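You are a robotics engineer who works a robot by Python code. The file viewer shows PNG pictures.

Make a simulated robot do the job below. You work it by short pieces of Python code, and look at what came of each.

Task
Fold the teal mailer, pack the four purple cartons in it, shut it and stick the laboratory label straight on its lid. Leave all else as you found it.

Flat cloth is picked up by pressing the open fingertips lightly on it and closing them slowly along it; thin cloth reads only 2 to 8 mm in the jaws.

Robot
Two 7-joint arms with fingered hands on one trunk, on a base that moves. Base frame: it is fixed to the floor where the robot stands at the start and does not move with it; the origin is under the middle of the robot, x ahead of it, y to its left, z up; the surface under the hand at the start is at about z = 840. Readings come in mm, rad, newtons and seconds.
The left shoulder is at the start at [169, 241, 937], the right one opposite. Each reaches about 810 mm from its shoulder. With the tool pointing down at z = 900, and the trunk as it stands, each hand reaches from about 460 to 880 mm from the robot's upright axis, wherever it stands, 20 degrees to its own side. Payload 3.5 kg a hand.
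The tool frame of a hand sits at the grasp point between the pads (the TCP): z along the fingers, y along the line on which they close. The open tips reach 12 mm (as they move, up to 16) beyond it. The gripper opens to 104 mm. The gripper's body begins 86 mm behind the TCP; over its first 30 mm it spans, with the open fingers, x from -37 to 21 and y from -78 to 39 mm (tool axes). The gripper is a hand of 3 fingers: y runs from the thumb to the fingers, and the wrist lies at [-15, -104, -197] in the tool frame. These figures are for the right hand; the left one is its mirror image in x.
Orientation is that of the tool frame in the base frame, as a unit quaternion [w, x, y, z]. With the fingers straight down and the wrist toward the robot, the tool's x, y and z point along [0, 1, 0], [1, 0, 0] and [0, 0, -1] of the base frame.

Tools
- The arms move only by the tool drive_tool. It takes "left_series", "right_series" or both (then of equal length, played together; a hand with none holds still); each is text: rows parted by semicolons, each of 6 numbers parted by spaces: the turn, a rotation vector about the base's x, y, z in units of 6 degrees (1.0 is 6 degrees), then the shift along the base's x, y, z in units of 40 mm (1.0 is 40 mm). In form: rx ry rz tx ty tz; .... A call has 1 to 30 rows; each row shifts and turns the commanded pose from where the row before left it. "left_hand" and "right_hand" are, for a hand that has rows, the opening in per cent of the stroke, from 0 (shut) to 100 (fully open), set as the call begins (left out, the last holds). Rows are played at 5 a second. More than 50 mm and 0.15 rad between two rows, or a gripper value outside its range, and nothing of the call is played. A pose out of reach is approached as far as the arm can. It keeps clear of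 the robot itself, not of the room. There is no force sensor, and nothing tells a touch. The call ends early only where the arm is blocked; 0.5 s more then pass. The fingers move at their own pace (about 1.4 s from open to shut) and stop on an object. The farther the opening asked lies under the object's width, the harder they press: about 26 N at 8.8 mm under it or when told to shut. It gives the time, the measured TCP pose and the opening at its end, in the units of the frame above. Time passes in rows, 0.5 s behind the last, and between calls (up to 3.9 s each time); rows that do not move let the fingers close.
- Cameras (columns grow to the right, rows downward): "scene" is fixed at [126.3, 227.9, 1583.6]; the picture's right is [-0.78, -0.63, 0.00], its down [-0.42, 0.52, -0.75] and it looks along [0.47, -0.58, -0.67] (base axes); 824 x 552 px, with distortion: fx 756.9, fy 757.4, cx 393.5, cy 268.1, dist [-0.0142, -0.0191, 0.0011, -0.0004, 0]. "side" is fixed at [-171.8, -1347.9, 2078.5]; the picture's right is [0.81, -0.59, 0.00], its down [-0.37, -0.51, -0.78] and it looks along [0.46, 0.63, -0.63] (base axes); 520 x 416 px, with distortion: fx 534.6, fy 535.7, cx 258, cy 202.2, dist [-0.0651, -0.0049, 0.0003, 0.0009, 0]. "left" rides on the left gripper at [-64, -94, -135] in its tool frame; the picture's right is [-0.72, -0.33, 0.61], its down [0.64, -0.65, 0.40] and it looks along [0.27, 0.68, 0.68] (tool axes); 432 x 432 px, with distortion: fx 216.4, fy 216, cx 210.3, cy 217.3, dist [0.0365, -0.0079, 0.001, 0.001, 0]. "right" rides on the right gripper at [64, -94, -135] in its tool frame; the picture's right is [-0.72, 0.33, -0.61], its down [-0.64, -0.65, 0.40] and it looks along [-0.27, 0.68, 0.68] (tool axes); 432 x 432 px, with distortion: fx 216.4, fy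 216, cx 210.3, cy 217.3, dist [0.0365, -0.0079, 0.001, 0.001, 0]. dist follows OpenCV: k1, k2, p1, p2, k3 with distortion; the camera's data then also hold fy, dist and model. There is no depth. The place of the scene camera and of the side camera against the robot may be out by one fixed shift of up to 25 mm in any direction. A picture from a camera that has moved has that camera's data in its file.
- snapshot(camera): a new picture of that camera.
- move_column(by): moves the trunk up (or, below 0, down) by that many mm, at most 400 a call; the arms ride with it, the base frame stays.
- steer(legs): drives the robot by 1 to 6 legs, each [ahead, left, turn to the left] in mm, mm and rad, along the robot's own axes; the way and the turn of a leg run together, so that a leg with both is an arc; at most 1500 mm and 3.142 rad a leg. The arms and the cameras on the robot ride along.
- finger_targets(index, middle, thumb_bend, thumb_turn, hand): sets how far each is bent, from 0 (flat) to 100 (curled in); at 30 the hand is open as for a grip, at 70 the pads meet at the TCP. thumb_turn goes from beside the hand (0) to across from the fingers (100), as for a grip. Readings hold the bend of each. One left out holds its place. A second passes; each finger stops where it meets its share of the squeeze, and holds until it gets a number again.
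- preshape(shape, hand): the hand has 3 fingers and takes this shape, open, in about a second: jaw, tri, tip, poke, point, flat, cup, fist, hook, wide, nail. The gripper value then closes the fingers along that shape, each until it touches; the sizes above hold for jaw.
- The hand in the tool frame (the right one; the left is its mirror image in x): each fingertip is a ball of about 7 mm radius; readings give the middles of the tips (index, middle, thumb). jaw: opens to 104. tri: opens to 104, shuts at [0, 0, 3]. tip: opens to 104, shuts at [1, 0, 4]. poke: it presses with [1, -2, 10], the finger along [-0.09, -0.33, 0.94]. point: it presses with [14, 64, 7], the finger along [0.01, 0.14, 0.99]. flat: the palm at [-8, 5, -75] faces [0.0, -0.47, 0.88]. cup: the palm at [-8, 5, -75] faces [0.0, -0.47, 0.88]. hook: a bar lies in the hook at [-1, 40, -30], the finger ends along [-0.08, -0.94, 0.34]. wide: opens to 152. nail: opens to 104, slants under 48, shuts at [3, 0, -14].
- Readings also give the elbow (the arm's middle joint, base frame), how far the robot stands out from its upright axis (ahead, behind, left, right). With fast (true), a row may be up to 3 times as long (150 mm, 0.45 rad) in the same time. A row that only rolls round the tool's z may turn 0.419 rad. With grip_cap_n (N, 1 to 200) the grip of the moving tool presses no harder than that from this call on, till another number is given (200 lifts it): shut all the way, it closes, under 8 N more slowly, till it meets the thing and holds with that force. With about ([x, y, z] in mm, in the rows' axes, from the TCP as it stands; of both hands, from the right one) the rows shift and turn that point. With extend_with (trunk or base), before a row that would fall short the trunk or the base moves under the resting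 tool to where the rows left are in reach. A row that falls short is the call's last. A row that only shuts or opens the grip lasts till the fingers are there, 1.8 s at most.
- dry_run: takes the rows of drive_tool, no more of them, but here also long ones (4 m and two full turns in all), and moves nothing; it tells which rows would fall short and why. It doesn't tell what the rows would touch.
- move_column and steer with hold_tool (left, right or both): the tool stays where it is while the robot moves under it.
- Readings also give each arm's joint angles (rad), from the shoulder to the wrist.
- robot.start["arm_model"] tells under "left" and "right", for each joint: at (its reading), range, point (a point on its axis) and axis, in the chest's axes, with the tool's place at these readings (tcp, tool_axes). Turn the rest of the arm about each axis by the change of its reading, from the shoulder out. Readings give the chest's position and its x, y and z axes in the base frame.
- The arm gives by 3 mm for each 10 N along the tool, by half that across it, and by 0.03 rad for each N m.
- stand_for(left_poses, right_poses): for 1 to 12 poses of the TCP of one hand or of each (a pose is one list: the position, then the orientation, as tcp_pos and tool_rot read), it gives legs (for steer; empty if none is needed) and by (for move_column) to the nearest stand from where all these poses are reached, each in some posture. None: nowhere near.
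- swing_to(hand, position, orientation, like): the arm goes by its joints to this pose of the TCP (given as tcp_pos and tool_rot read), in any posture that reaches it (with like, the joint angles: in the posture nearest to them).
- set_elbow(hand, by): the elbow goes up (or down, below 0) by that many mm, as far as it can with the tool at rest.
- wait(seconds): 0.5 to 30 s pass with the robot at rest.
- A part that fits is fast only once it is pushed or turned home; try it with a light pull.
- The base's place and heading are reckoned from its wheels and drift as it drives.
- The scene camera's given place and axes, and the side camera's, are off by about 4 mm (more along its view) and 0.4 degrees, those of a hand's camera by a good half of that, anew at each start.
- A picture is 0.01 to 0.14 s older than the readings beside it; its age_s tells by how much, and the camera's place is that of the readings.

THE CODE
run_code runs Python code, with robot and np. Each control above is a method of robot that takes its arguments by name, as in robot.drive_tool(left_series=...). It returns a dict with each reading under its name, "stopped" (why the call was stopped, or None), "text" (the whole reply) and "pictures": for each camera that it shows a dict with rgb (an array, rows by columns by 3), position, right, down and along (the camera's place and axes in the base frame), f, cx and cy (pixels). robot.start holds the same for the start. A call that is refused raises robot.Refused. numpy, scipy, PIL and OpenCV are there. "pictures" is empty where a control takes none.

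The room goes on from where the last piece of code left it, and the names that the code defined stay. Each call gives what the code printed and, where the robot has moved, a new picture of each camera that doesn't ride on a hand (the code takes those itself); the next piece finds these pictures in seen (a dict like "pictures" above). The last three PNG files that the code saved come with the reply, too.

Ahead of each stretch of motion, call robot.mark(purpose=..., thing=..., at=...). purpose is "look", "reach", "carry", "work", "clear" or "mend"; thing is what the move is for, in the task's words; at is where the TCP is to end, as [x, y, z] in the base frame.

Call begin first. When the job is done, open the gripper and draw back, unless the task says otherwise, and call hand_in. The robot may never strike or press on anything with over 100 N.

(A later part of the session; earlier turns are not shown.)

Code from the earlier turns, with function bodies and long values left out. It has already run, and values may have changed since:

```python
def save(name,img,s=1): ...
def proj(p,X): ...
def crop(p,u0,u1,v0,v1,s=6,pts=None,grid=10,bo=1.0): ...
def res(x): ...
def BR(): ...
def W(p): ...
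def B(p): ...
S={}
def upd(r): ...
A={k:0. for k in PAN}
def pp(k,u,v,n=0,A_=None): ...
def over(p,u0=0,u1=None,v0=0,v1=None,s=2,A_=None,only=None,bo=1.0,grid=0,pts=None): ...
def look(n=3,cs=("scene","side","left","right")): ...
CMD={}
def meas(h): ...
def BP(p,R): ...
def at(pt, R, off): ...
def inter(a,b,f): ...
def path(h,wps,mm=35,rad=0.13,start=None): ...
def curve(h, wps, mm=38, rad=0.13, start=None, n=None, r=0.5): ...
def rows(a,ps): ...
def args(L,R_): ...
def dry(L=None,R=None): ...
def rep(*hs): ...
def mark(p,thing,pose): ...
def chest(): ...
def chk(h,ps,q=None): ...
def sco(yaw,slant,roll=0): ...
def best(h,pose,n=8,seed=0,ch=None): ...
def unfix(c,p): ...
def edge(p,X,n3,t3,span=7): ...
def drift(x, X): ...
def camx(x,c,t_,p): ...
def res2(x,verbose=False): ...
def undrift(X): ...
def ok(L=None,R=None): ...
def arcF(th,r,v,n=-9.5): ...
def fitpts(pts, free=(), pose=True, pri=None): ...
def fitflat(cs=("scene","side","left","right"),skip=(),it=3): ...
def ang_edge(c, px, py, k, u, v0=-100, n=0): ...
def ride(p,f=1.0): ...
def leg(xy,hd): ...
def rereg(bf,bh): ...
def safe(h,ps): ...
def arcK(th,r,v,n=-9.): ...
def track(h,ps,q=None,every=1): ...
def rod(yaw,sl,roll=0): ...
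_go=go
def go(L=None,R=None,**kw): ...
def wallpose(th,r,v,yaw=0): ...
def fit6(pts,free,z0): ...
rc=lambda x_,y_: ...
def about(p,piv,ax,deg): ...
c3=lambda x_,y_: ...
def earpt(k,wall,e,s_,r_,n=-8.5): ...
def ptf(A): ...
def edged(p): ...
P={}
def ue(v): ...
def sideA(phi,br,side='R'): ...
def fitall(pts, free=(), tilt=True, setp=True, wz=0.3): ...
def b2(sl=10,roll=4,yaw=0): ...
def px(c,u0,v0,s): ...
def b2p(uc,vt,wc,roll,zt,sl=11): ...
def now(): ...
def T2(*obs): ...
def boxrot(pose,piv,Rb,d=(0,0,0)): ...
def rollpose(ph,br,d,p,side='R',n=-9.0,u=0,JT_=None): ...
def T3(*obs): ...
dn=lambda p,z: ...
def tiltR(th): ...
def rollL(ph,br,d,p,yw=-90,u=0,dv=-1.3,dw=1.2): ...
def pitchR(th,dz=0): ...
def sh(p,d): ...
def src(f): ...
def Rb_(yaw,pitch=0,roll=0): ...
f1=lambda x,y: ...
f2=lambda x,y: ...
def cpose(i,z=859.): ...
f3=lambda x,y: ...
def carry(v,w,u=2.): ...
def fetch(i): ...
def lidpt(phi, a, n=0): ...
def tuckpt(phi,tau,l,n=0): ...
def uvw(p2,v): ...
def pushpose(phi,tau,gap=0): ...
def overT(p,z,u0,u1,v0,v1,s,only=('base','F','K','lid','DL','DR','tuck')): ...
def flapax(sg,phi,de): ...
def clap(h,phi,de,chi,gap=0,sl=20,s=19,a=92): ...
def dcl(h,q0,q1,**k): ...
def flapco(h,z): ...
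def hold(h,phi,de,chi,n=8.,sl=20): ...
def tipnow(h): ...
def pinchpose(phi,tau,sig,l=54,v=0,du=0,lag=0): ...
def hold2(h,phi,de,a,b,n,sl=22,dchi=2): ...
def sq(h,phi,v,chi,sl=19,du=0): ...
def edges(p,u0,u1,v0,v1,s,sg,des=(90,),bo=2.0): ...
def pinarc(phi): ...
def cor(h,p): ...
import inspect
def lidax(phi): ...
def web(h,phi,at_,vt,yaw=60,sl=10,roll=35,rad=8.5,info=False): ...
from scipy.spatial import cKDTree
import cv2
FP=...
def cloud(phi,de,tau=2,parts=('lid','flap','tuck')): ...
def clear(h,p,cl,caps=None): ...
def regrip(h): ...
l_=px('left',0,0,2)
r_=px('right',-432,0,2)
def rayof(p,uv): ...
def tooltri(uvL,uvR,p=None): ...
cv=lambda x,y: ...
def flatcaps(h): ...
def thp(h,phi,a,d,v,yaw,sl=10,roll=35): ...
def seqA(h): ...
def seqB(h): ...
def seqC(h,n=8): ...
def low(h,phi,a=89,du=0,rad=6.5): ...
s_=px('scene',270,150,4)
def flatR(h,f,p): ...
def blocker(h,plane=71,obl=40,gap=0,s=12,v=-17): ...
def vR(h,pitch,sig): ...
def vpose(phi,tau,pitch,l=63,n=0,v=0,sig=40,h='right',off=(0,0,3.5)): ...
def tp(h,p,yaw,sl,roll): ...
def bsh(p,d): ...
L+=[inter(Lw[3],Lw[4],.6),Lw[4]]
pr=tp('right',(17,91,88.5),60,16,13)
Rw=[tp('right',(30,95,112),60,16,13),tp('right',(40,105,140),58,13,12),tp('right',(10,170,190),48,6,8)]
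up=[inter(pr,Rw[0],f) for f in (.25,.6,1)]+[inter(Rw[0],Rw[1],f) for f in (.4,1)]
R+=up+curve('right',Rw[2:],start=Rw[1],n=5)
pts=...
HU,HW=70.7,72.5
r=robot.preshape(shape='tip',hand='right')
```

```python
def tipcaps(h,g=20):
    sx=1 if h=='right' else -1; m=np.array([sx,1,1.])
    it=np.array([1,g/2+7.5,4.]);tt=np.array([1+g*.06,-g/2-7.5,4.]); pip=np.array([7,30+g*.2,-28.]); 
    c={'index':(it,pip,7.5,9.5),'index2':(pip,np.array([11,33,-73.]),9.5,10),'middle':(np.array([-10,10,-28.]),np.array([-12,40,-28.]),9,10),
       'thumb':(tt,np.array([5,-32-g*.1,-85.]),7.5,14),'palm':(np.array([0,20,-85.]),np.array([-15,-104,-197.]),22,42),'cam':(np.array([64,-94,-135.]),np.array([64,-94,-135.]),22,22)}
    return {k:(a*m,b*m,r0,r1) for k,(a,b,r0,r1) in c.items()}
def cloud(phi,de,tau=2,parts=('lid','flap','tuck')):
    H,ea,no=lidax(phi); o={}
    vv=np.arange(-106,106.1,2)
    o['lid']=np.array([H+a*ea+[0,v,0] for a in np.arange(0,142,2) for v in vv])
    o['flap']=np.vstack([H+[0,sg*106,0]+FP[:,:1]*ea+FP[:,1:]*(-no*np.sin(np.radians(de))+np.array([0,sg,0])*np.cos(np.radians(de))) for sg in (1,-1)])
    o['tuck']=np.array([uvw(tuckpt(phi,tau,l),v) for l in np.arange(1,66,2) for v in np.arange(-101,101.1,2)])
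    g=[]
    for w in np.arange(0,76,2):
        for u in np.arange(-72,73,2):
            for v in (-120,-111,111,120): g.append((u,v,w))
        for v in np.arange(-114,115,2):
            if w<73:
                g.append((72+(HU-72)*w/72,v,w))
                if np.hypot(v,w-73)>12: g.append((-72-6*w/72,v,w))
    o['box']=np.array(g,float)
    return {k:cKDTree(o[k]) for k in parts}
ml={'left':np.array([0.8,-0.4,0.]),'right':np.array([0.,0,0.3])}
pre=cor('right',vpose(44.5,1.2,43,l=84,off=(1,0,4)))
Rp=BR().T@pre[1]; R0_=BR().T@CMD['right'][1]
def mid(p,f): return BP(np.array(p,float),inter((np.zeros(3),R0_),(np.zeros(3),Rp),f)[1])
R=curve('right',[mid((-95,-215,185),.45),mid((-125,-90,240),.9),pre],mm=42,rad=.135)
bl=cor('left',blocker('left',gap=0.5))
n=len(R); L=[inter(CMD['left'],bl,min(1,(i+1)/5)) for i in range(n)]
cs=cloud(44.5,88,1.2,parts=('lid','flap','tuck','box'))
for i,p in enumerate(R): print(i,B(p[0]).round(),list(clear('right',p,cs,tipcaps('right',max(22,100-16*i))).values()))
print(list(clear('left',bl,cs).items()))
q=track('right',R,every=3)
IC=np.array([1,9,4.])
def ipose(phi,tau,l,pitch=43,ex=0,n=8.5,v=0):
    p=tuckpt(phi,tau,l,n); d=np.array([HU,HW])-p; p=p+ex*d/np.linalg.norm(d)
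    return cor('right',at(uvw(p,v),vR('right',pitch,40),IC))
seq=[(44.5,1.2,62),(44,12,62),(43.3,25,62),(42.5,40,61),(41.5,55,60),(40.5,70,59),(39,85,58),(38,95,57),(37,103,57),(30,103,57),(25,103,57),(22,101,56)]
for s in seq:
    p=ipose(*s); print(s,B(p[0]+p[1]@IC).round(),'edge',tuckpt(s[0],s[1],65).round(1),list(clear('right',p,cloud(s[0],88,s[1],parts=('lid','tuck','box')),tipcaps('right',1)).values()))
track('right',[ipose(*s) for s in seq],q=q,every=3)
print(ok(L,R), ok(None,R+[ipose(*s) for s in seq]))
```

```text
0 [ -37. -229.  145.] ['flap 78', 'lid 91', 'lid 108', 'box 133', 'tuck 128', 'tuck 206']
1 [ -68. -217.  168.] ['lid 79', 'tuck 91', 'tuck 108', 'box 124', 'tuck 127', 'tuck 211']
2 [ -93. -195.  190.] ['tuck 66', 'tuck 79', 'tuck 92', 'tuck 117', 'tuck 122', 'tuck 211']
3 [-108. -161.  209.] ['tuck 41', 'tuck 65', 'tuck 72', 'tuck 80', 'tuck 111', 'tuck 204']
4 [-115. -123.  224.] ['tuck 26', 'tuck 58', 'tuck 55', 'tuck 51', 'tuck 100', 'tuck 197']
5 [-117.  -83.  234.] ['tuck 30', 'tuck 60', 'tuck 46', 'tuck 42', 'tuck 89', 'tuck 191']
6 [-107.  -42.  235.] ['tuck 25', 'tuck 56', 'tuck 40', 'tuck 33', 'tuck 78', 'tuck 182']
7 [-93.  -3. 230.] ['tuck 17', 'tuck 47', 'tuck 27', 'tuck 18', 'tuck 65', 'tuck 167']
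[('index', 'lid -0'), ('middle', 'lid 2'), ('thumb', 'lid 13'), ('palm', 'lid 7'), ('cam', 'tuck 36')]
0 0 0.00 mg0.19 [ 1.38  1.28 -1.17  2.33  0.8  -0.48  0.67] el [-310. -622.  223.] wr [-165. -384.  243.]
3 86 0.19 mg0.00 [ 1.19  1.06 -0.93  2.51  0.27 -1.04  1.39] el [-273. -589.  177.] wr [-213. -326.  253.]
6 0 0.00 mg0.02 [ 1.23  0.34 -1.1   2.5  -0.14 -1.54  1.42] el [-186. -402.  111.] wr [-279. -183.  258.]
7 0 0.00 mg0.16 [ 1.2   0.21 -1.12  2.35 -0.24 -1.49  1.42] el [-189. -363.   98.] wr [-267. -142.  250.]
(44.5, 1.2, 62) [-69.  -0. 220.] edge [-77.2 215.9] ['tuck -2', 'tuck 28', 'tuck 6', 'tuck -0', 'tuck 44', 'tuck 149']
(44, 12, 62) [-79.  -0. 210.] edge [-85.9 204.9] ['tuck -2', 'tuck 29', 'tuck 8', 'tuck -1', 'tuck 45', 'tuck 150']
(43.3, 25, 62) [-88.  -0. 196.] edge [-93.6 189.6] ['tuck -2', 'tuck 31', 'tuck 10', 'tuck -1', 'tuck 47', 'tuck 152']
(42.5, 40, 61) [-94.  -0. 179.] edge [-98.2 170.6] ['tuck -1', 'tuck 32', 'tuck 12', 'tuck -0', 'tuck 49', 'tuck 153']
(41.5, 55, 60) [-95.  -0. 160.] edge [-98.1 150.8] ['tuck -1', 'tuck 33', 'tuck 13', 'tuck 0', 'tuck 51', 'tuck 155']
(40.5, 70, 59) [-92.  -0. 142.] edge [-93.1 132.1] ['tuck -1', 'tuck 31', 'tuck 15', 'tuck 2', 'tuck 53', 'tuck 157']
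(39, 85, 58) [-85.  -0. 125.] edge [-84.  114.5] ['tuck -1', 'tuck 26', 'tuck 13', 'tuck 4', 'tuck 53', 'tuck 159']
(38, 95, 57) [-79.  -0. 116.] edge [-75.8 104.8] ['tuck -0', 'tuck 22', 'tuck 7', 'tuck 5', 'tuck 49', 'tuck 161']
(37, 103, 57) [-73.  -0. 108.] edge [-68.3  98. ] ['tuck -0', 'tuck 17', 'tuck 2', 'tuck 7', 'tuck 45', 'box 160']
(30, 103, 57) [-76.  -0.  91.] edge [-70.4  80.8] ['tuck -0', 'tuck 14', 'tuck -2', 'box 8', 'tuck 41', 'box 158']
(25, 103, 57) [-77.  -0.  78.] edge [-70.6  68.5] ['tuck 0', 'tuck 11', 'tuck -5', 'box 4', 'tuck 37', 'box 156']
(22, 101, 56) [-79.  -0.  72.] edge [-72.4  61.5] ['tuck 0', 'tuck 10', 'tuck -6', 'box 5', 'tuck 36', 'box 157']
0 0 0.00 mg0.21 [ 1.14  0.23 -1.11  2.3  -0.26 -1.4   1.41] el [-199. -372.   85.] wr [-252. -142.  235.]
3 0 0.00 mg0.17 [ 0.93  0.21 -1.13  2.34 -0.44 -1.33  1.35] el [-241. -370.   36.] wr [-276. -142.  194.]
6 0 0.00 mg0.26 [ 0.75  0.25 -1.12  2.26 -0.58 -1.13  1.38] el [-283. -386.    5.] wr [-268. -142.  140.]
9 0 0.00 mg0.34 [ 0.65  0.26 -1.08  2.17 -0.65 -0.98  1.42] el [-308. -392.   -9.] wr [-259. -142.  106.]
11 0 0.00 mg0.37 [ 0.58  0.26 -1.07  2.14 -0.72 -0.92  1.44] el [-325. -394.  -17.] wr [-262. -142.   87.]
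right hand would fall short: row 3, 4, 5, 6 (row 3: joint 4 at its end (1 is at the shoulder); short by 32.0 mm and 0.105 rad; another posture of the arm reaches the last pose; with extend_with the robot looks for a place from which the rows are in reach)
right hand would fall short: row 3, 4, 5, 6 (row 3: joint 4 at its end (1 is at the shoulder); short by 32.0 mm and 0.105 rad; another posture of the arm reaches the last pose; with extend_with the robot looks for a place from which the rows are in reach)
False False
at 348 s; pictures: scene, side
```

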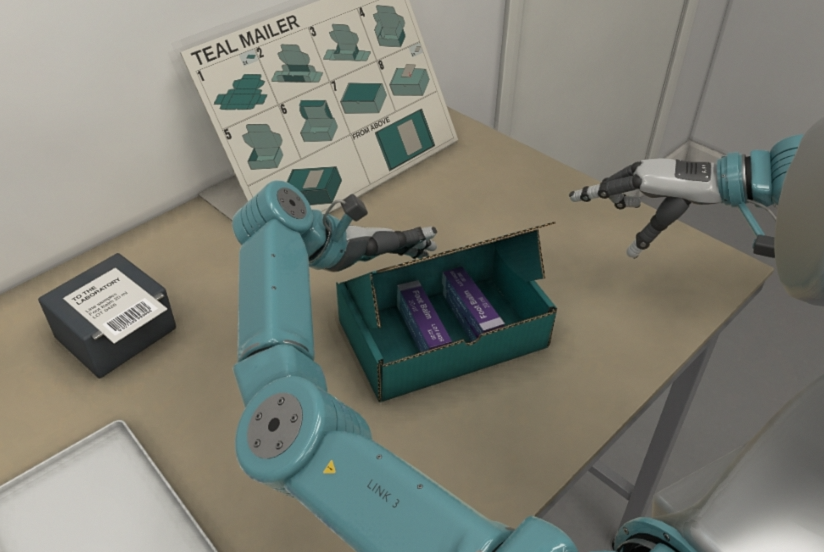

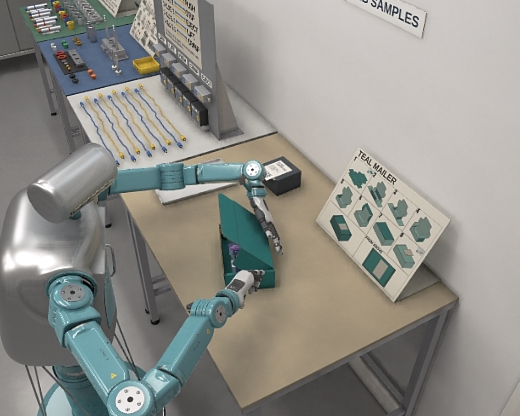

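```python
pm,Rm=meas('right')
def ontool(uv,x):
    o,d=rayof(P['scene'],uv); o=Rm.T@(o-pm); d=Rm.T@d; t=(x-o[0])/d[0]; return (o+t*d).round(1)
c4=lambda x,y:(540+x/4-.5,100+y/4-.5)
print('index tip',ontool(c4(138,388),0.5),'DIP',ontool(c4(178,388),11),'PIP',ontool(c4(255,373),14),'MCP',ontool(c4(388,325),18))
print('middle DIP',ontool(c4(318,417),-1),'tip',ontool(c4(385,408),-9),'PIP?',ontool(c4(270,335),-10),'MCP',ontool(c4(385,270),-11))
print('thumb tip',ontool(c4(370,605),7),'IP',ontool(c4(410,576),16))
def midp(p,pitch,sig): return BP(np.array(p,float),vR('right',pitch,sig))
print(R0_)
for w in ([midp((-70,-190,190),62,55),midp((-100,-100,240),50,58)],[midp((-60,-185,200),70,50),midp((-92,-100,248),60,55)]):
    R=curve('right',w+[pre],mm=42,rad=.135)
    for i,p in enumerate(R): print(i,B(p[0]).round(),list(clear('right',p,cs,tipcaps('right',max(22,100-16*i))).values()))
    q=track('right',R,every=1)
    print(ok(None,R), ok(None,R+[ipose(*s) for s in seq]))
```

```text
index tip [ 0.5 61.4  3.4] DIP [ 11.   57.8 -13.9] PIP [ 14.   46.9 -37.6] MCP [ 18.   34.3 -82.5]
middle DIP [ -1.   13.  -25.7] tip [ -9.   -3.2 -37.1] PIP? [-10.   41.7 -34.6] MCP [-11.   34.4 -77.6]
thumb tip [  7.  -50.9  19.6] IP [ 16.  -44.3  -7.1]
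[[-0.778  0.467  0.419]
 [ 0.612  0.712  0.343]
 [-0.138  0.524 -0.84 ]]
0 [ -12. -231.  131.] ['lid 81', 'lid 93', 'lid 111', 'box 133', 'lid 129', 'tuck 198']
1 [ -20. -225.  140.] ['flap 83', 'lid 95', 'flap 111', 'box 121', 'tuck 133', 'tuck 194']
2 [ -29. -219.  148.] ['flap 84', 'lid 97', 'lid 111', 'box 113', 'tuck 135', 'tuck 192']
3 [ -37. -212.  157.] ['flap 83', 'lid 98', 'lid 110', 'flap 105', 'tuck 136', 'tuck 190']
4 [ -46. -206.  166.] ['lid 81', 'lid 100', 'lid 110', 'flap 96', 'tuck 136', 'tuck 189']
5 [ -56. -197.  176.] ['lid 77', 'tuck 98', 'lid 107', 'flap 88', 'tuck 133', 'tuck 188']
6 [ -67. -182.  190.] ['tuck 67', 'tuck 89', 'tuck 98', 'tuck 75', 'tuck 127', 'tuck 187']
7 [ -82. -154.  210.] ['tuck 41', 'tuck 69', 'tuck 72', 'tuck 46', 'tuck 109', 'tuck 183']
8 [ -92. -119.  227.] ['tuck 16', 'tuck 51', 'tuck 43', 'tuck 23', 'tuck 88', 'tuck 177']
9 [-97. -80. 235.] ['tuck 22', 'tuck 48', 'tuck 27', 'tuck 25', 'tuck 70', 'tuck 169']
10 [-96. -41. 234.] ['tuck 21', 'tuck 49', 'tuck 28', 'tuck 22', 'tuck 63', 'tuck 167']
11 [-93.  -3. 230.] ['tuck 17', 'tuck 47', 'tuck 27', 'tuck 18', 'tuck 65', 'tuck 167']
0 0 0.00 mg0.32 [ 1.44  1.23 -1.24  2.19  1.01 -0.44  0.46] el [-296. -614.  221.] wr [-131. -388.  236.]
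1 0 0.00 mg0.29 [ 1.37  1.24 -1.17  2.23  0.93 -0.43  0.65] el [-300. -616.  216.] wr [-141. -387.  235.]
2 0 0.00 mg0.25 [ 1.29  1.24 -1.09  2.27  0.84 -0.44  0.85] el [-305. -617.  210.] wr [-150. -385.  235.]
3 0 0.00 mg0.20 [ 1.2   1.24 -1.    2.31  0.73 -0.46  1.06] el [-309. -618.  202.] wr [-161. -382.  234.]
4 0 0.00 mg0.16 [ 1.11  1.23 -0.9   2.36  0.63 -0.5   1.26] el [-311. -617.  193.] wr [-173. -377.  233.]
5 0 0.00 mg0.10 [ 1.01  1.19 -0.8   2.41  0.53 -0.56  1.45] el [-312. -614.  179.] wr [-186. -369.  232.]
6 0 0.00 mg0.04 [ 0.92  1.12 -0.71  2.47  0.43 -0.66  1.6 ] el [-307. -603.  158.] wr [-203. -355.  232.]
7 13 0.03 mg0.00 [ 0.88  0.95 -0.66  2.51  0.32 -0.83  1.66] el [-289. -574.  122.] wr [-214. -328.  233.]
8 22 0.05 mg0.00 [ 0.93  0.77 -0.72  2.51  0.21 -0.97  1.6 ] el [-261. -531.   96.] wr [-221. -292.  237.]
9 12 0.03 mg0.00 [ 1.    0.56 -0.83  2.51  0.07 -1.15  1.51] el [-232. -473.   80.] wr [-238. -246.  244.]
10 0 0.00 mg0.05 [ 1.07  0.35 -0.96  2.47 -0.11 -1.34  1.41] el [-210. -410.   76.] wr [-257. -194.  249.]
11 0 0.00 mg0.16 [ 1.12  0.17 -1.06  2.35 -0.26 -1.47  1.33] el [-202. -353.   79.] wr [-267. -142.  250.]
right hand would fall short: row 8, 9, 10 (row 8: joint 4 at its end (1 is at the shoulder); short by 15.0 mm and 0.035 rad; another posture of the arm reaches the last pose; with extend_with the robot looks for a place from which the rows are in reach)
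right hand would fall short: row 8, 9, 10 (row 8: joint 4 at its end (1 is at the shoulder); short by 15.0 mm and 0.035 rad; another posture of the arm reaches the last pose; with extend_with the robot looks for a place from which the rows are in reach)
False False
0 [ -11. -230.  133.] ['flap 81', 'flap 92', 'lid 111', 'box 133', 'lid 128', 'tuck 194']
1 [ -18. -223.  142.] ['flap 83', 'lid 94', 'flap 111', 'box 121', 'tuck 131', 'tuck 187']
2 [ -25. -217.  152.] ['flap 83', 'lid 96', 'lid 110', 'box 113', 'tuck 132', 'tuck 181']
3 [ -32. -210.  162.] ['flap 82', 'lid 97', 'lid 110', 'flap 102', 'tuck 132', 'tuck 178']
4 [ -40. -202.  173.] ['lid 79', 'lid 98', 'lid 108', 'flap 93', 'tuck 132', 'tuck 175']
5 [ -49. -192.  185.] ['lid 73', 'tuck 96', 'lid 105', 'lid 83', 'tuck 129', 'tuck 175']
6 [ -59. -178.  199.] ['tuck 64', 'tuck 88', 'tuck 94', 'tuck 66', 'tuck 123', 'tuck 175']
7 [ -74. -148.  221.] ['tuck 40', 'tuck 69', 'tuck 67', 'tuck 36', 'tuck 106', 'tuck 176']
8 [ -85. -112.  237.] ['tuck 22', 'tuck 54', 'tuck 41', 'tuck 18', 'tuck 86', 'tuck 173']
9 [-91. -71. 241.] ['tuck 25', 'tuck 53', 'tuck 30', 'tuck 23', 'tuck 70', 'tuck 167']
10 [-93. -36. 236.] ['tuck 22', 'tuck 51', 'tuck 29', 'tuck 20', 'tuck 65', 'tuck 167']
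11 [-93.  -3. 230.] ['tuck 17', 'tuck 47', 'tuck 27', 'tuck 18', 'tuck 65', 'tuck 167']
0 0 0.00 mg0.32 [ 1.45  1.21 -1.23  2.19  1.01 -0.47  0.48] el [-292. -612.  222.] wr [-131. -384.  241.]
1 0 0.00 mg0.29 [ 1.4   1.21 -1.16  2.22  0.95 -0.51  0.67] el [-294. -612.  218.] wr [-139. -380.  245.]
2 0 0.00 mg0.25 [ 1.35  1.21 -1.1   2.26  0.88 -0.55  0.87] el [-294. -612.  213.] wr [-148. -376.  250.]
3 0 0.00 mg0.21 [ 1.31  1.2  -1.03  2.3   0.82 -0.6   1.06] el [-294. -611.  208.] wr [-158. -371.  254.]
4 0 0.00 mg0.17 [ 1.27  1.18 -0.97  2.34  0.77 -0.67  1.24] el [-292. -608.  203.] wr [-168. -364.  259.]
5 0 0.00 mg0.12 [ 1.23  1.15 -0.91  2.39  0.72 -0.75  1.42] el [-288. -604.  195.] wr [-180. -355.  264.]
6 0 0.00 mg0.07 [ 1.2   1.08 -0.84  2.45  0.65 -0.86  1.6 ] el [-277. -594.  183.] wr [-194. -341.  270.]
7 0 0.00 mg0.01 [ 1.19  0.94 -0.8   2.5   0.55 -1.02  1.73] el [-252. -566.  163.] wr [-214. -313.  277.]
8 5 0.01 mg0.00 [ 1.21  0.76 -0.84  2.51  0.4  -1.16  1.72] el [-222. -523.  145.] wr [-225. -278.  279.]
9 0 0.00 mg0.01 [ 1.25  0.55 -0.95  2.5   0.18 -1.33  1.67] el [-196. -467.  131.] wr [-244. -231.  274.]
10 0 0.00 mg0.07 [ 1.26  0.38 -1.07  2.44 -0.03 -1.44  1.58] el [-183. -416.  122.] wr [-257. -186.  263.]
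11 0 0.00 mg0.16 [ 1.26  0.23 -1.17  2.35 -0.22 -1.51  1.49] el [-181. -370.  113.] wr [-267. -142.  250.]
right hand would fall short: row 9 (row 9: joint 4 at its end (1 is at the shoulder); short by 21.0 mm and 0.035 rad; another posture of the arm reaches the last pose; with extend_with the robot looks for a place from which the rows are in reach)
right hand would fall short: row 9 (row 9: joint 4 at its end (1 is at the shoulder); short by 21.0 mm and 0.035 rad; another posture of the arm reaches the last pose; with extend_with the robot looks for a place from which the rows are in reach)
False False
at 348 s; pictures: scene, side
```

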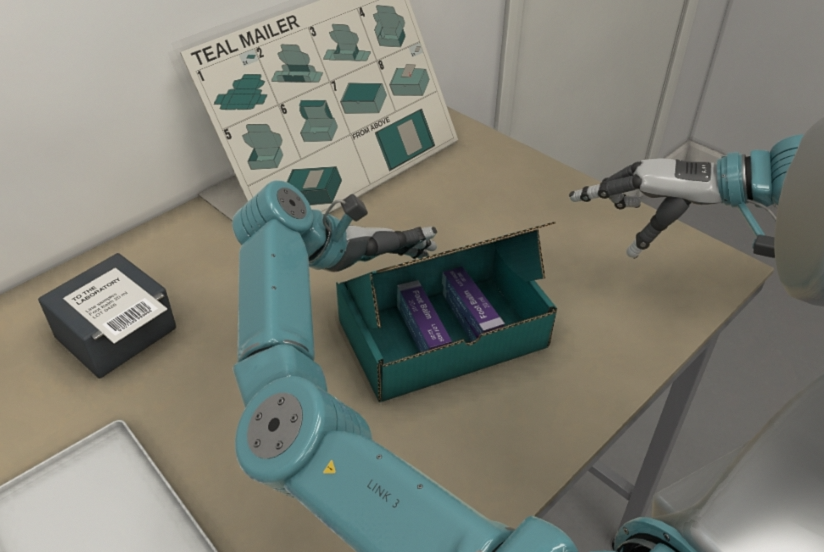

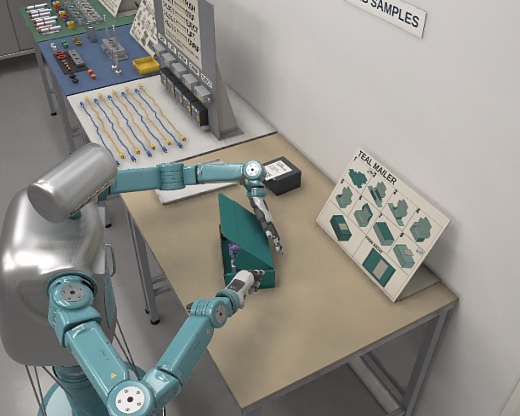

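```python
def tipcaps(h,g=20):
    sx=1 if h=='right' else -1; m=np.array([sx,1,1.])
    it=np.array([1,g/2+7.5,4.]);tt=np.array([1,-g/2-7.5,4.]); pip=np.array([6,28+g*.19,-27-g*.1]); 
    c={'index':(it,pip,7.5,9.5),'index2':(pip,np.array([10,34,-80.]),9.5,10),'middle':(np.array([-10,13,-26.]),np.array([-11,41,-35.]),8.5,10),
       'thumb':(tt,np.array([5,-32-g*.1,-85.]),7.5,14),'palm':(np.array([0,20,-85.]),np.array([-15,-104,-197.]),22,42),'cam':(np.array([64,-94,-135.]),np.array([64,-94,-135.]),22,22)}
    return {k:(a*m,b*m,r0,r1) for k,(a,b,r0,r1) in c.items()}
pre=cor('right',vpose(44.5,1.2,43,l=84,off=(1,0,4)))
for w in ([midp((-40,-185,205),72,45),midp((-68,-100,268),64,52),midp((-84,-35,256),50,48)],):
    R=curve('right',w+[pre],mm=42,rad=.135)
    for i,p in enumerate(R): print(i,B(p[0]).round(),list(clear('right',p,cs,tipcaps('right',max(22,100-16*i))).values()))
    q=track('right',R,every=1)
    print(ok(None,R), ok(None,R+[ipose(*s) for s in seq]))
for s in seq[-4:]:
    p=ipose(*s); print(s,B(p[0]+p[1]@IC).round(),list(clear('right',p,cloud(s[0],88,s[1],parts=('lid','tuck','box')),tipcaps('right',1)).values()))
```

```text
0 [  -8. -230.  133.] ['flap 82', 'flap 99', 'lid 113', 'box 137', 'lid 127', 'tuck 192']
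1 [ -13. -224.  143.] ['flap 84', 'lid 100', 'flap 114', 'box 125', 'lid 130', 'tuck 182']
2 [ -17. -217.  153.] ['flap 85', 'lid 101', 'lid 115', 'box 117', 'tuck 131', 'tuck 174']
3 [ -22. -210.  164.] ['flap 85', 'lid 102', 'lid 113', 'flap 104', 'tuck 132', 'tuck 168']
4 [ -27. -203.  175.] ['flap 82', 'lid 102', 'lid 110', 'flap 93', 'tuck 132', 'tuck 164']
5 [ -32. -194.  187.] ['lid 77', 'lid 101', 'lid 106', 'lid 81', 'tuck 131', 'tuck 162']
6 [ -39. -181.  202.] ['lid 70', 'tuck 98', 'tuck 100', 'tuck 70', 'tuck 127', 'tuck 162']
7 [ -49. -157.  225.] ['tuck 58', 'tuck 87', 'tuck 82', 'tuck 45', 'tuck 117', 'tuck 165']
8 [ -59. -126.  248.] ['tuck 47', 'tuck 77', 'tuck 63', 'tuck 22', 'tuck 105', 'tuck 168']
9 [-70. -90. 262.] ['tuck 50', 'tuck 75', 'tuck 54', 'tuck 27', 'tuck 93', 'tuck 168']
10 [-79. -55. 259.] ['tuck 46', 'tuck 71', 'tuck 49', 'tuck 26', 'tuck 80', 'tuck 164']
11 [-87. -26. 248.] ['tuck 34', 'tuck 61', 'tuck 39', 'tuck 19', 'tuck 72', 'tuck 165']
12 [-93.  -3. 230.] ['tuck 17', 'tuck 46', 'tuck 27', 'tuck 17', 'tuck 65', 'tuck 167']
0 0 0.00 mg0.33 [ 1.46  1.21 -1.23  2.18  1.01 -0.49  0.48] el [-290. -611.  222.] wr [-129. -382.  243.]
1 0 0.00 mg0.30 [ 1.42  1.19 -1.17  2.21  0.95 -0.55  0.66] el [-289. -609.  218.] wr [-136. -377.  250.]
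2 0 0.00 mg0.27 [ 1.39  1.18 -1.11  2.24  0.9  -0.61  0.84] el [-286. -607.  214.] wr [-142. -371.  257.]
3 0 0.00 mg0.24 [ 1.36  1.16 -1.05  2.27  0.86 -0.68  1.01] el [-283. -604.  210.] wr [-149. -364.  264.]
4 0 0.00 mg0.21 [ 1.35  1.13 -1.    2.3   0.83 -0.75  1.17] el [-279. -600.  206.] wr [-157. -357.  271.]
5 0 0.00 mg0.18 [ 1.33  1.1  -0.95  2.33  0.8  -0.84  1.33] el [-272. -595.  202.] wr [-165. -348.  280.]
6 0 0.00 mg0.15 [ 1.33  1.04 -0.91  2.36  0.77 -0.94  1.5 ] el [-260. -585.  197.] wr [-175. -335.  290.]
7 0 0.00 mg0.11 [ 1.35  0.94 -0.87  2.4   0.71 -1.07  1.66] el [-239. -564.  189.] wr [-189. -313.  303.]
8 0 0.00 mg0.10 [ 1.38  0.82 -0.87  2.42  0.63 -1.16  1.72] el [-215. -535.  184.] wr [-201. -286.  312.]
9 0 0.00 mg0.09 [ 1.4   0.67 -0.91  2.43  0.47 -1.25  1.74] el [-192. -496.  176.] wr [-216. -252.  311.]
10 0 0.00 mg0.09 [ 1.38  0.52 -1.01  2.43  0.23 -1.34  1.71] el [-177. -454.  162.] wr [-233. -214.  294.]
11 0 0.00 mg0.11 [ 1.36  0.38 -1.12  2.4   0.   -1.43  1.64] el [-171. -414.  146.] wr [-250. -177.  272.]
12 0 0.00 mg0.16 [ 1.31  0.26 -1.21  2.35 -0.2  -1.52  1.55] el [-174. -375.  128.] wr [-267. -142.  250.]
True True
(37, 103, 57) [-73.  -0. 108.] ['tuck -0', 'tuck 17', 'tuck 7', 'tuck 7', 'tuck 45', 'box 160']
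(30, 103, 57) [-76.  -0.  91.] ['tuck -0', 'tuck 13', 'tuck 3', 'box 8', 'tuck 41', 'box 158']
(25, 103, 57) [-77.  -0.  78.] ['tuck 0', 'tuck 11', 'tuck -1', 'box 4', 'tuck 37', 'box 156']
(22, 101, 56) [-79.  -0.  72.] ['tuck 0', 'tuck 10', 'tuck -1', 'box 5', 'tuck 36', 'box 157']
at 348 s; pictures: scene, side
```

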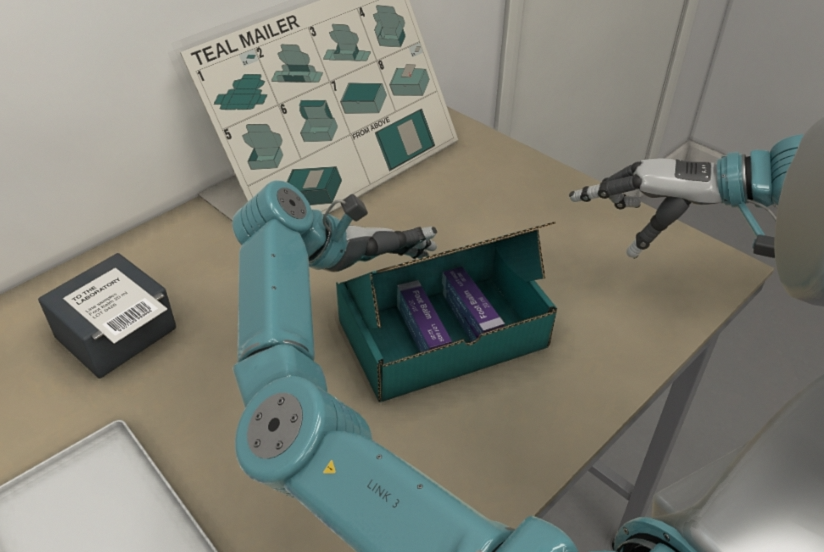

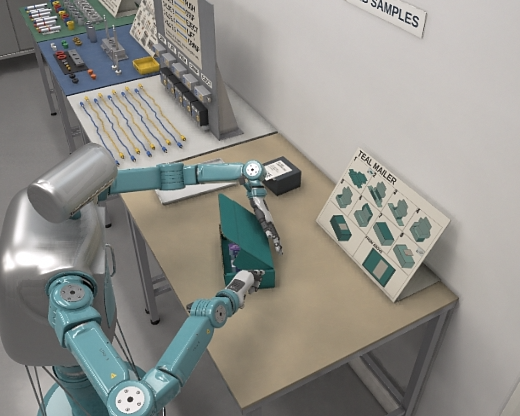

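```python
n=len(R); bl=cor('left',blocker('left',gap=0.5)); L=[inter(CMD['left'],bl,min(1,(i+1)/6)) for i in range(n)]
mark('reach','teal mailer tuck flap',R[-1])
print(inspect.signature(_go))
r=go(L,R,rh=22)
look(1);look(3)
save('s.png',over(P['scene'],320,640,150,420,s=5))
save('l.png',np.hstack([over(P['left'],s=2),over(P['right'],s=2)]))
```

```text
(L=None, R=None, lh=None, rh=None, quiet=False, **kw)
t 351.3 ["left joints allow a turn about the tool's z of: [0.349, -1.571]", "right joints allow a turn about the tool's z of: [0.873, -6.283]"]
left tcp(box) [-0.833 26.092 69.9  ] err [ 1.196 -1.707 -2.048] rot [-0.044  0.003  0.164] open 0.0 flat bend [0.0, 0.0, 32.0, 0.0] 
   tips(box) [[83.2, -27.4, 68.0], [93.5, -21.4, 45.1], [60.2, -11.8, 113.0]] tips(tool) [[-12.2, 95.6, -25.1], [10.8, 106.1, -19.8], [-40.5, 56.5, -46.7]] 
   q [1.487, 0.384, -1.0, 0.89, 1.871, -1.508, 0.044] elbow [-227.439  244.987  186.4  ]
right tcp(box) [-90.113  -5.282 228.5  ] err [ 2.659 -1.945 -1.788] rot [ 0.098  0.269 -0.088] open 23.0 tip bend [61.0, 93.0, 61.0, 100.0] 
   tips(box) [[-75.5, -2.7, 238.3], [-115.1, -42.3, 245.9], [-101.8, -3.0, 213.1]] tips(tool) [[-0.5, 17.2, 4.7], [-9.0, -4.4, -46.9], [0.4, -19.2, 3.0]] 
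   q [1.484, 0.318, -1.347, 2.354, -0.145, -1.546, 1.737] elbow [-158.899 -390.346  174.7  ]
at 351 s; pictures: scene, side, s.png, l.png
```

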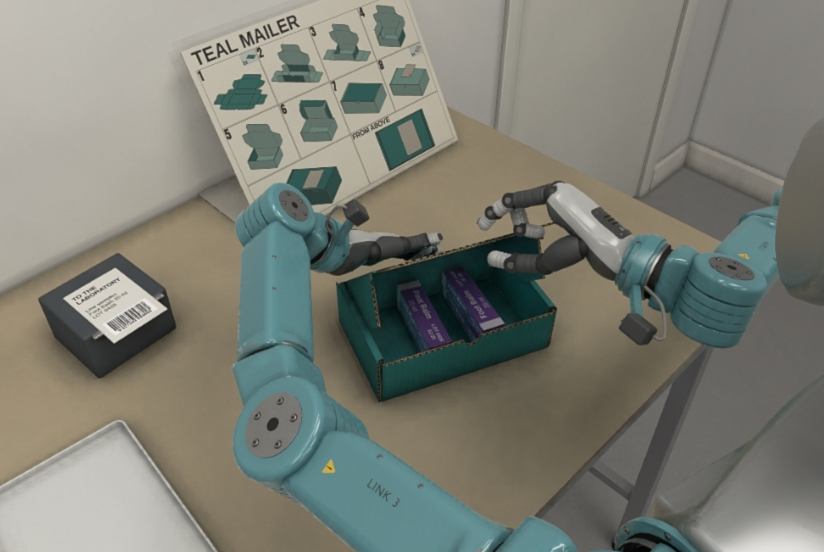

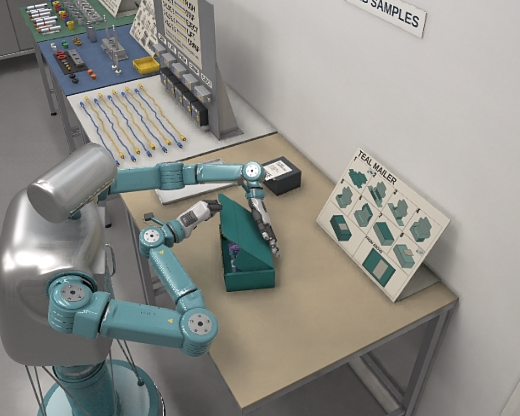

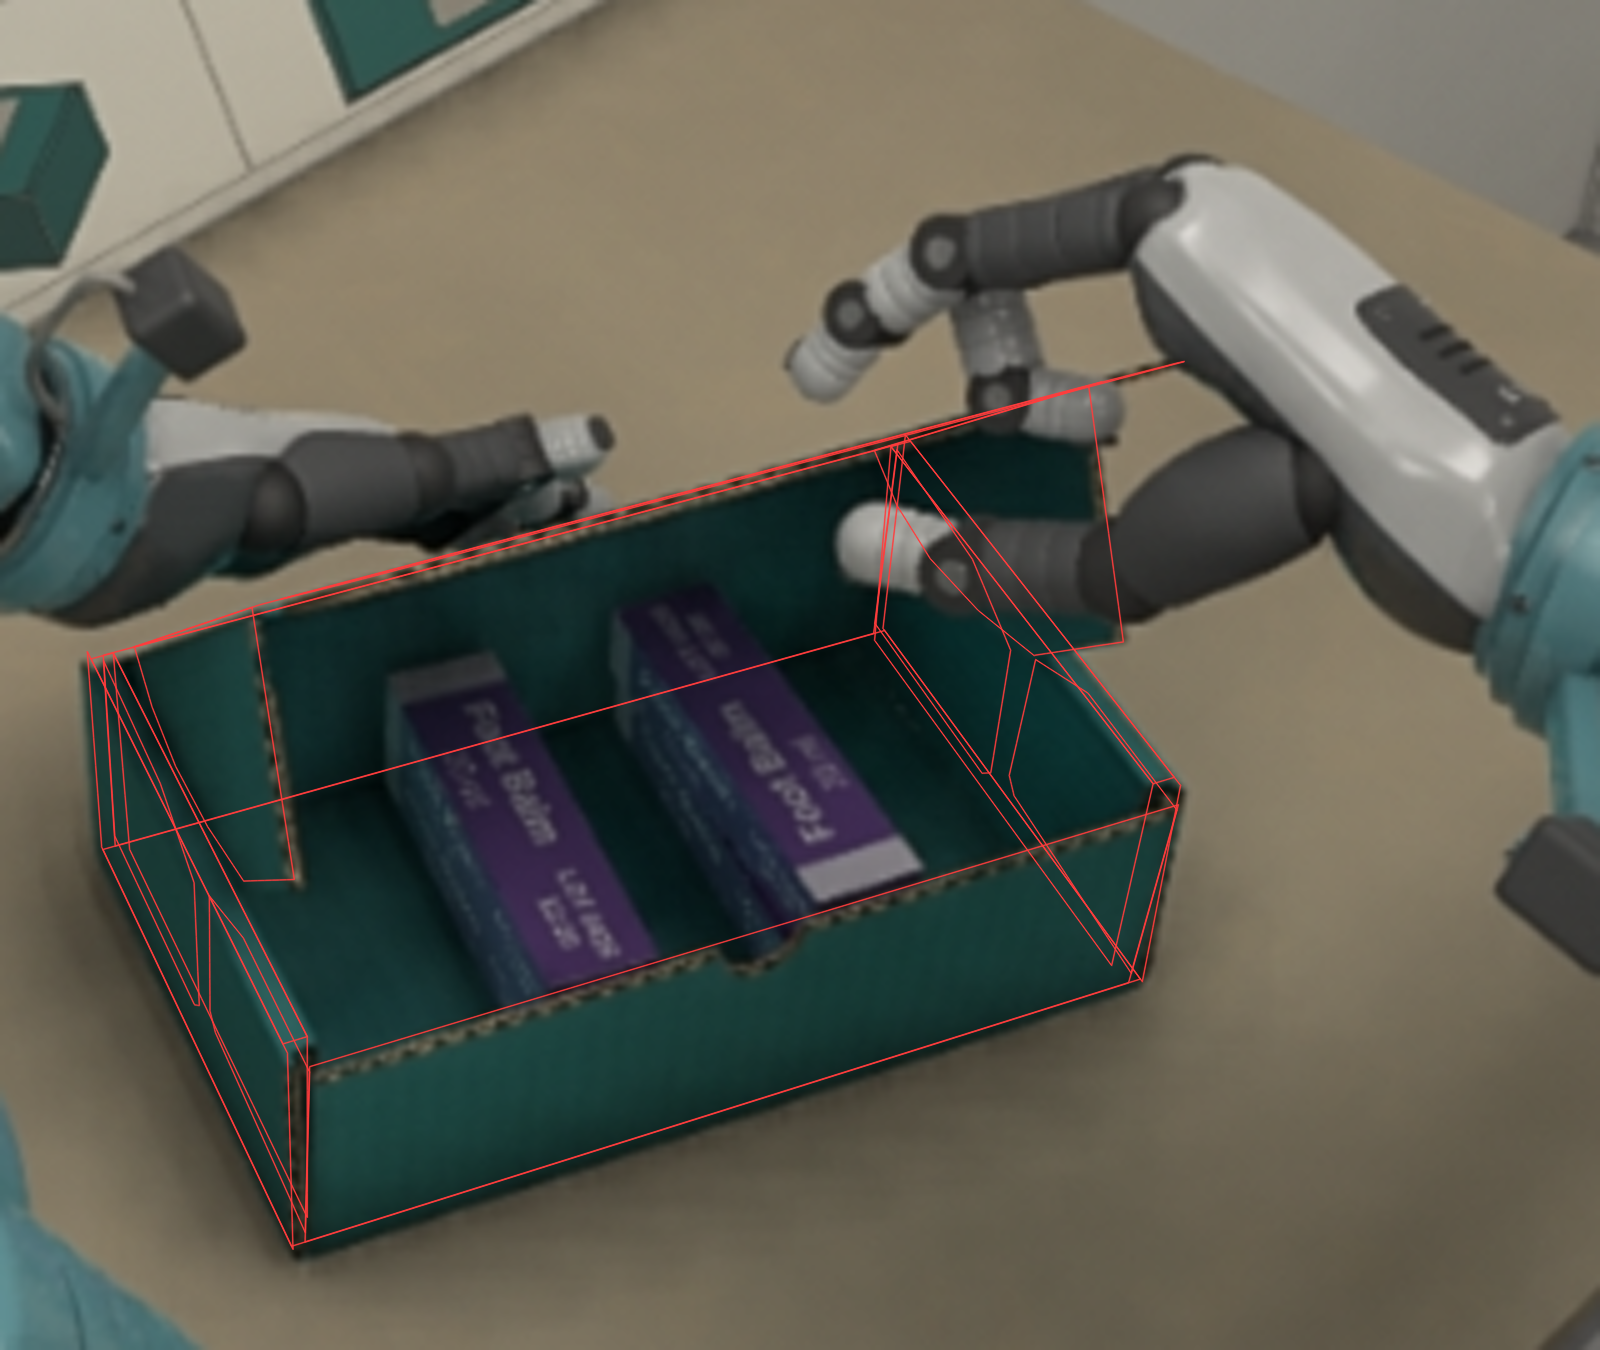

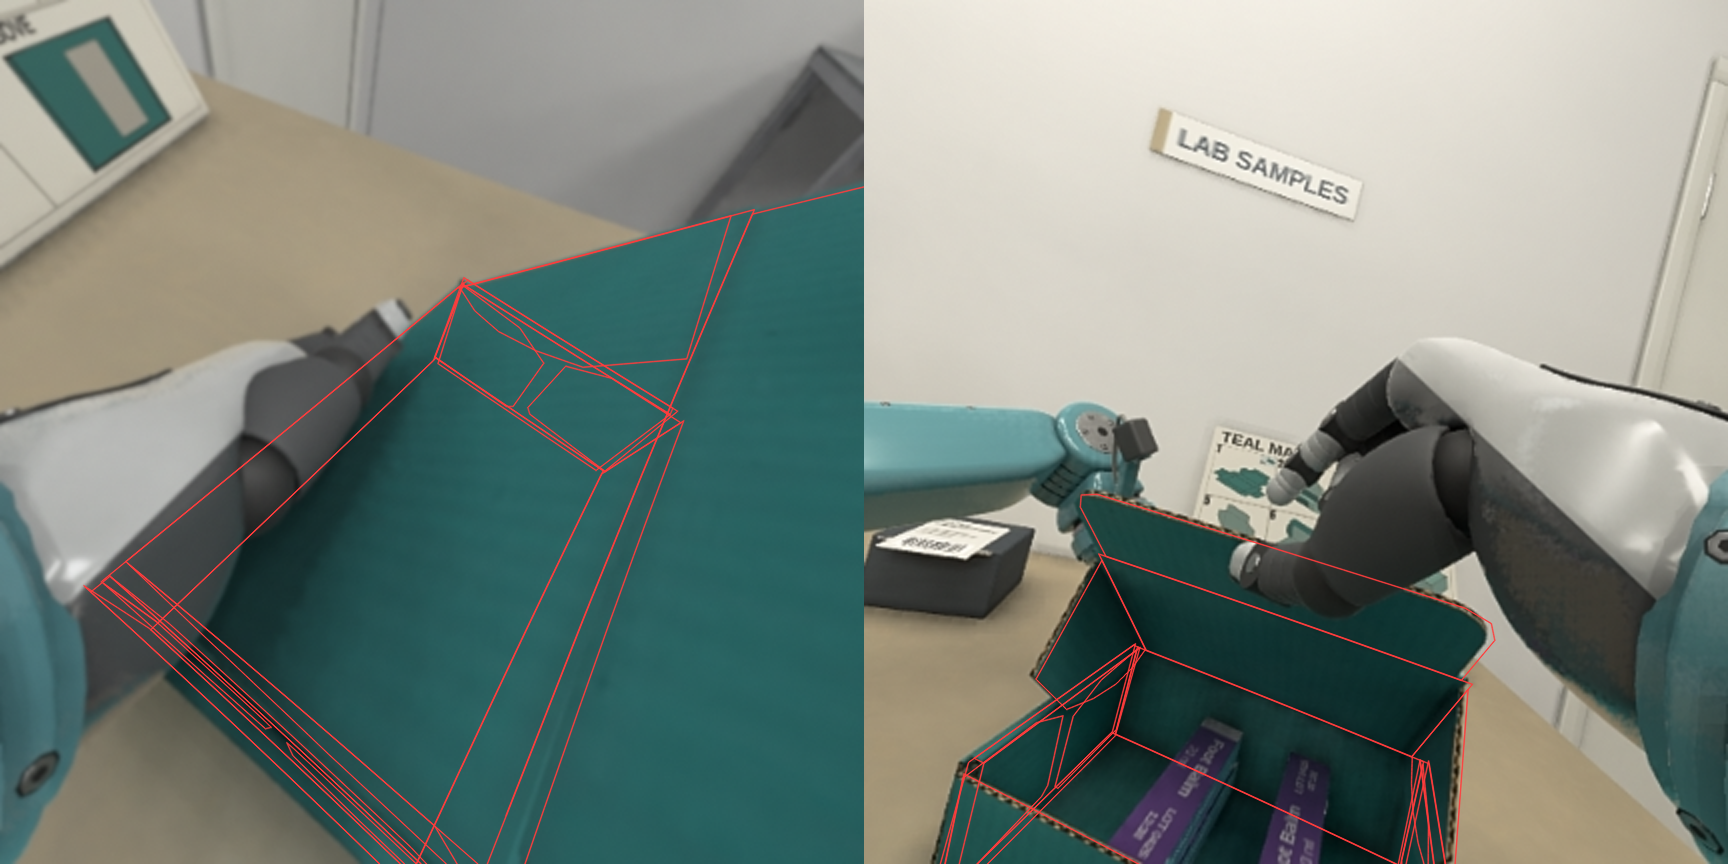

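```python
def tipsW(h):
    pm,Rm=meas(h); return [pm+Rm@np.array(t) for t in S[h+'_fingertips']]
def zoom(c,u0,u1,v0,v1,s,h='right',bo=1.3,only=('lid','tuck','F','DL','DR'),extra=()):
    im=np.array(over(P[c],u0,u1,v0,v1,s,bo=bo,only=only))
    for X in tipsW(h):
        q=proj(P[c],X); d=(X-P[c]['position'])@np.array(P[c]['along']); rr=7*P[c]['f']/d*s
        cv2.circle(im,(int((q[0]-u0+.5)*s),int((q[1]-v0+.5)*s)),int(rr),(255,255,0),1)
    for X in extra:
        q=proj(P[c],X); cv2.circle(im,(int((q[0]-u0+.5)*s),int((q[1]-v0+.5)*s)),3,(0,255,255),-1)
    return im
ex=[W(uvw(tuckpt(44.5,1.2,65),v)) for v in range(-80,81,20)]
save('z.png',np.hstack([zoom('scene',450,540,200,290,9,extra=ex),zoom('right',150,240,220,310,9,extra=ex)]))
# edge line from the two cameras
```

```text
at 351 s; pictures: z.png
```

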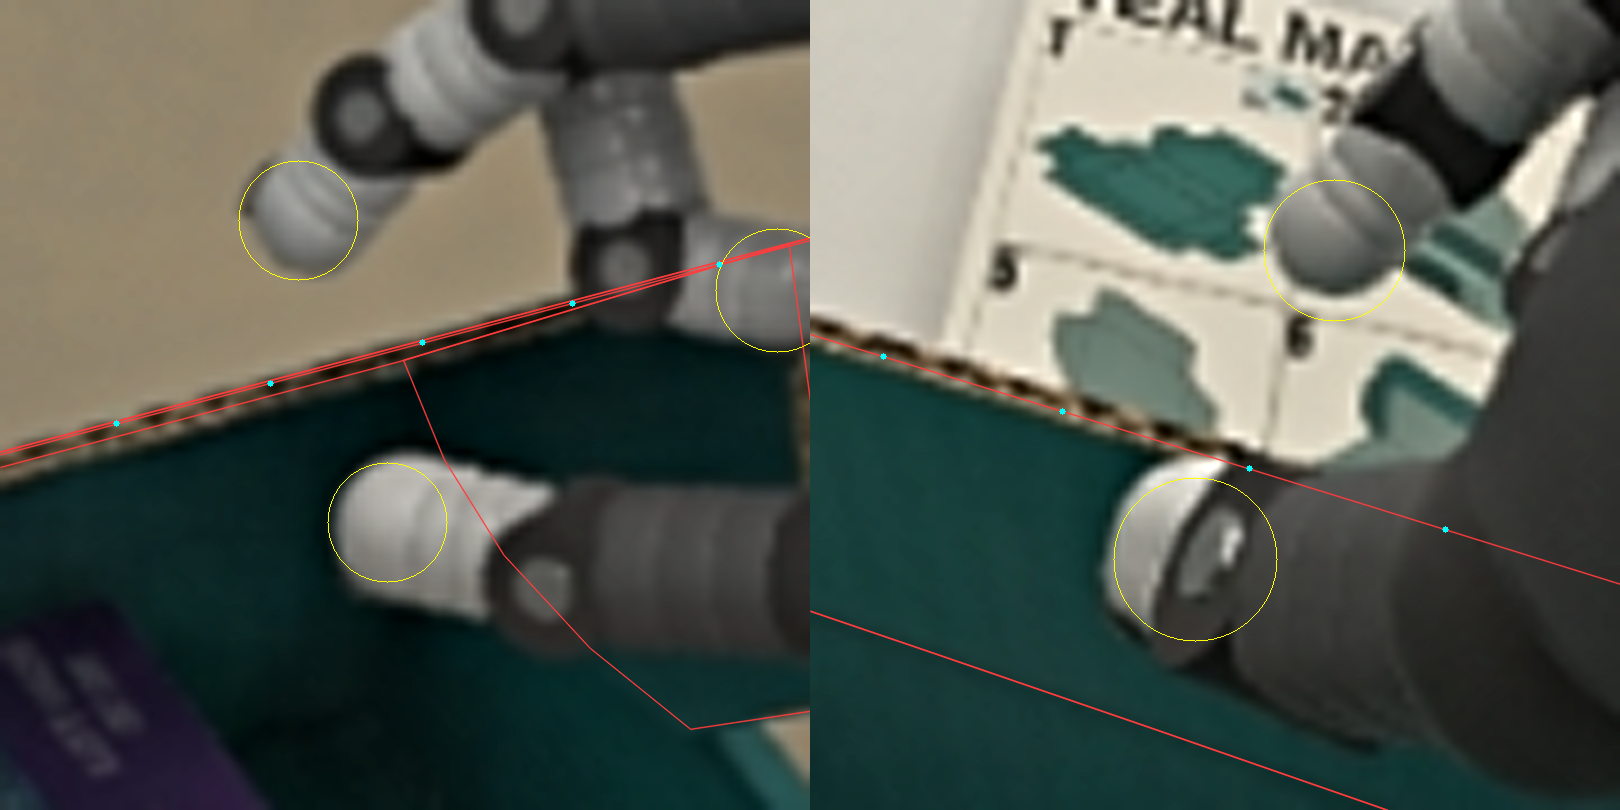

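```python
ml['right']=np.array([2.0,-1.4,-1.2])
g0=cor('right',at(uvw(tuckpt(44.5,1.2,61.5,-0.5),0),vR('right',43,40),[0.3,-0.5,4]))
R=[inter(CMD['right'],g0,f) for f in (.45,.8,1)]
mark('reach','teal mailer tuck flap',g0)
r=go(None,R,quiet=True)
r=go(None,[g0,g0],rh=0,grip_cap_n=14)
look(1);look(3)
save('z.png',np.hstack([zoom('scene',450,540,200,290,9,extra=ex),zoom('right',150,240,220,310,9,extra=ex)]))
save('s.png',over(P['scene'],320,640,150,420,s=5))
```

```text
t 353.9 ["right joints allow a turn about the tool's z of: [1.047, -6.283]"]
right tcp(box) [-77.522  -3.088 216.4  ] err [ 1.207 -1.687 -0.266] rot [0.272 0.365 0.099] open 0.0 tip bend [70.0, 96.0, 70.0, 100.0] 
   tips(box) [[-71.8, 0.9, 217.8], [-104.0, -43.1, 235.8], [-80.8, -1.5, 210.0]] tips(tool) [[1.0, 4.9, 5.0], [-9.5, -4.0, -50.7], [-0.1, -6.9, 2.5]] 
   q [1.452, 0.337, -1.365, 2.311, -0.182, -1.478, 1.752] elbow [-159.263 -394.714  165.8  ]
at 354 s; pictures: scene, side, z.png, s.png
```

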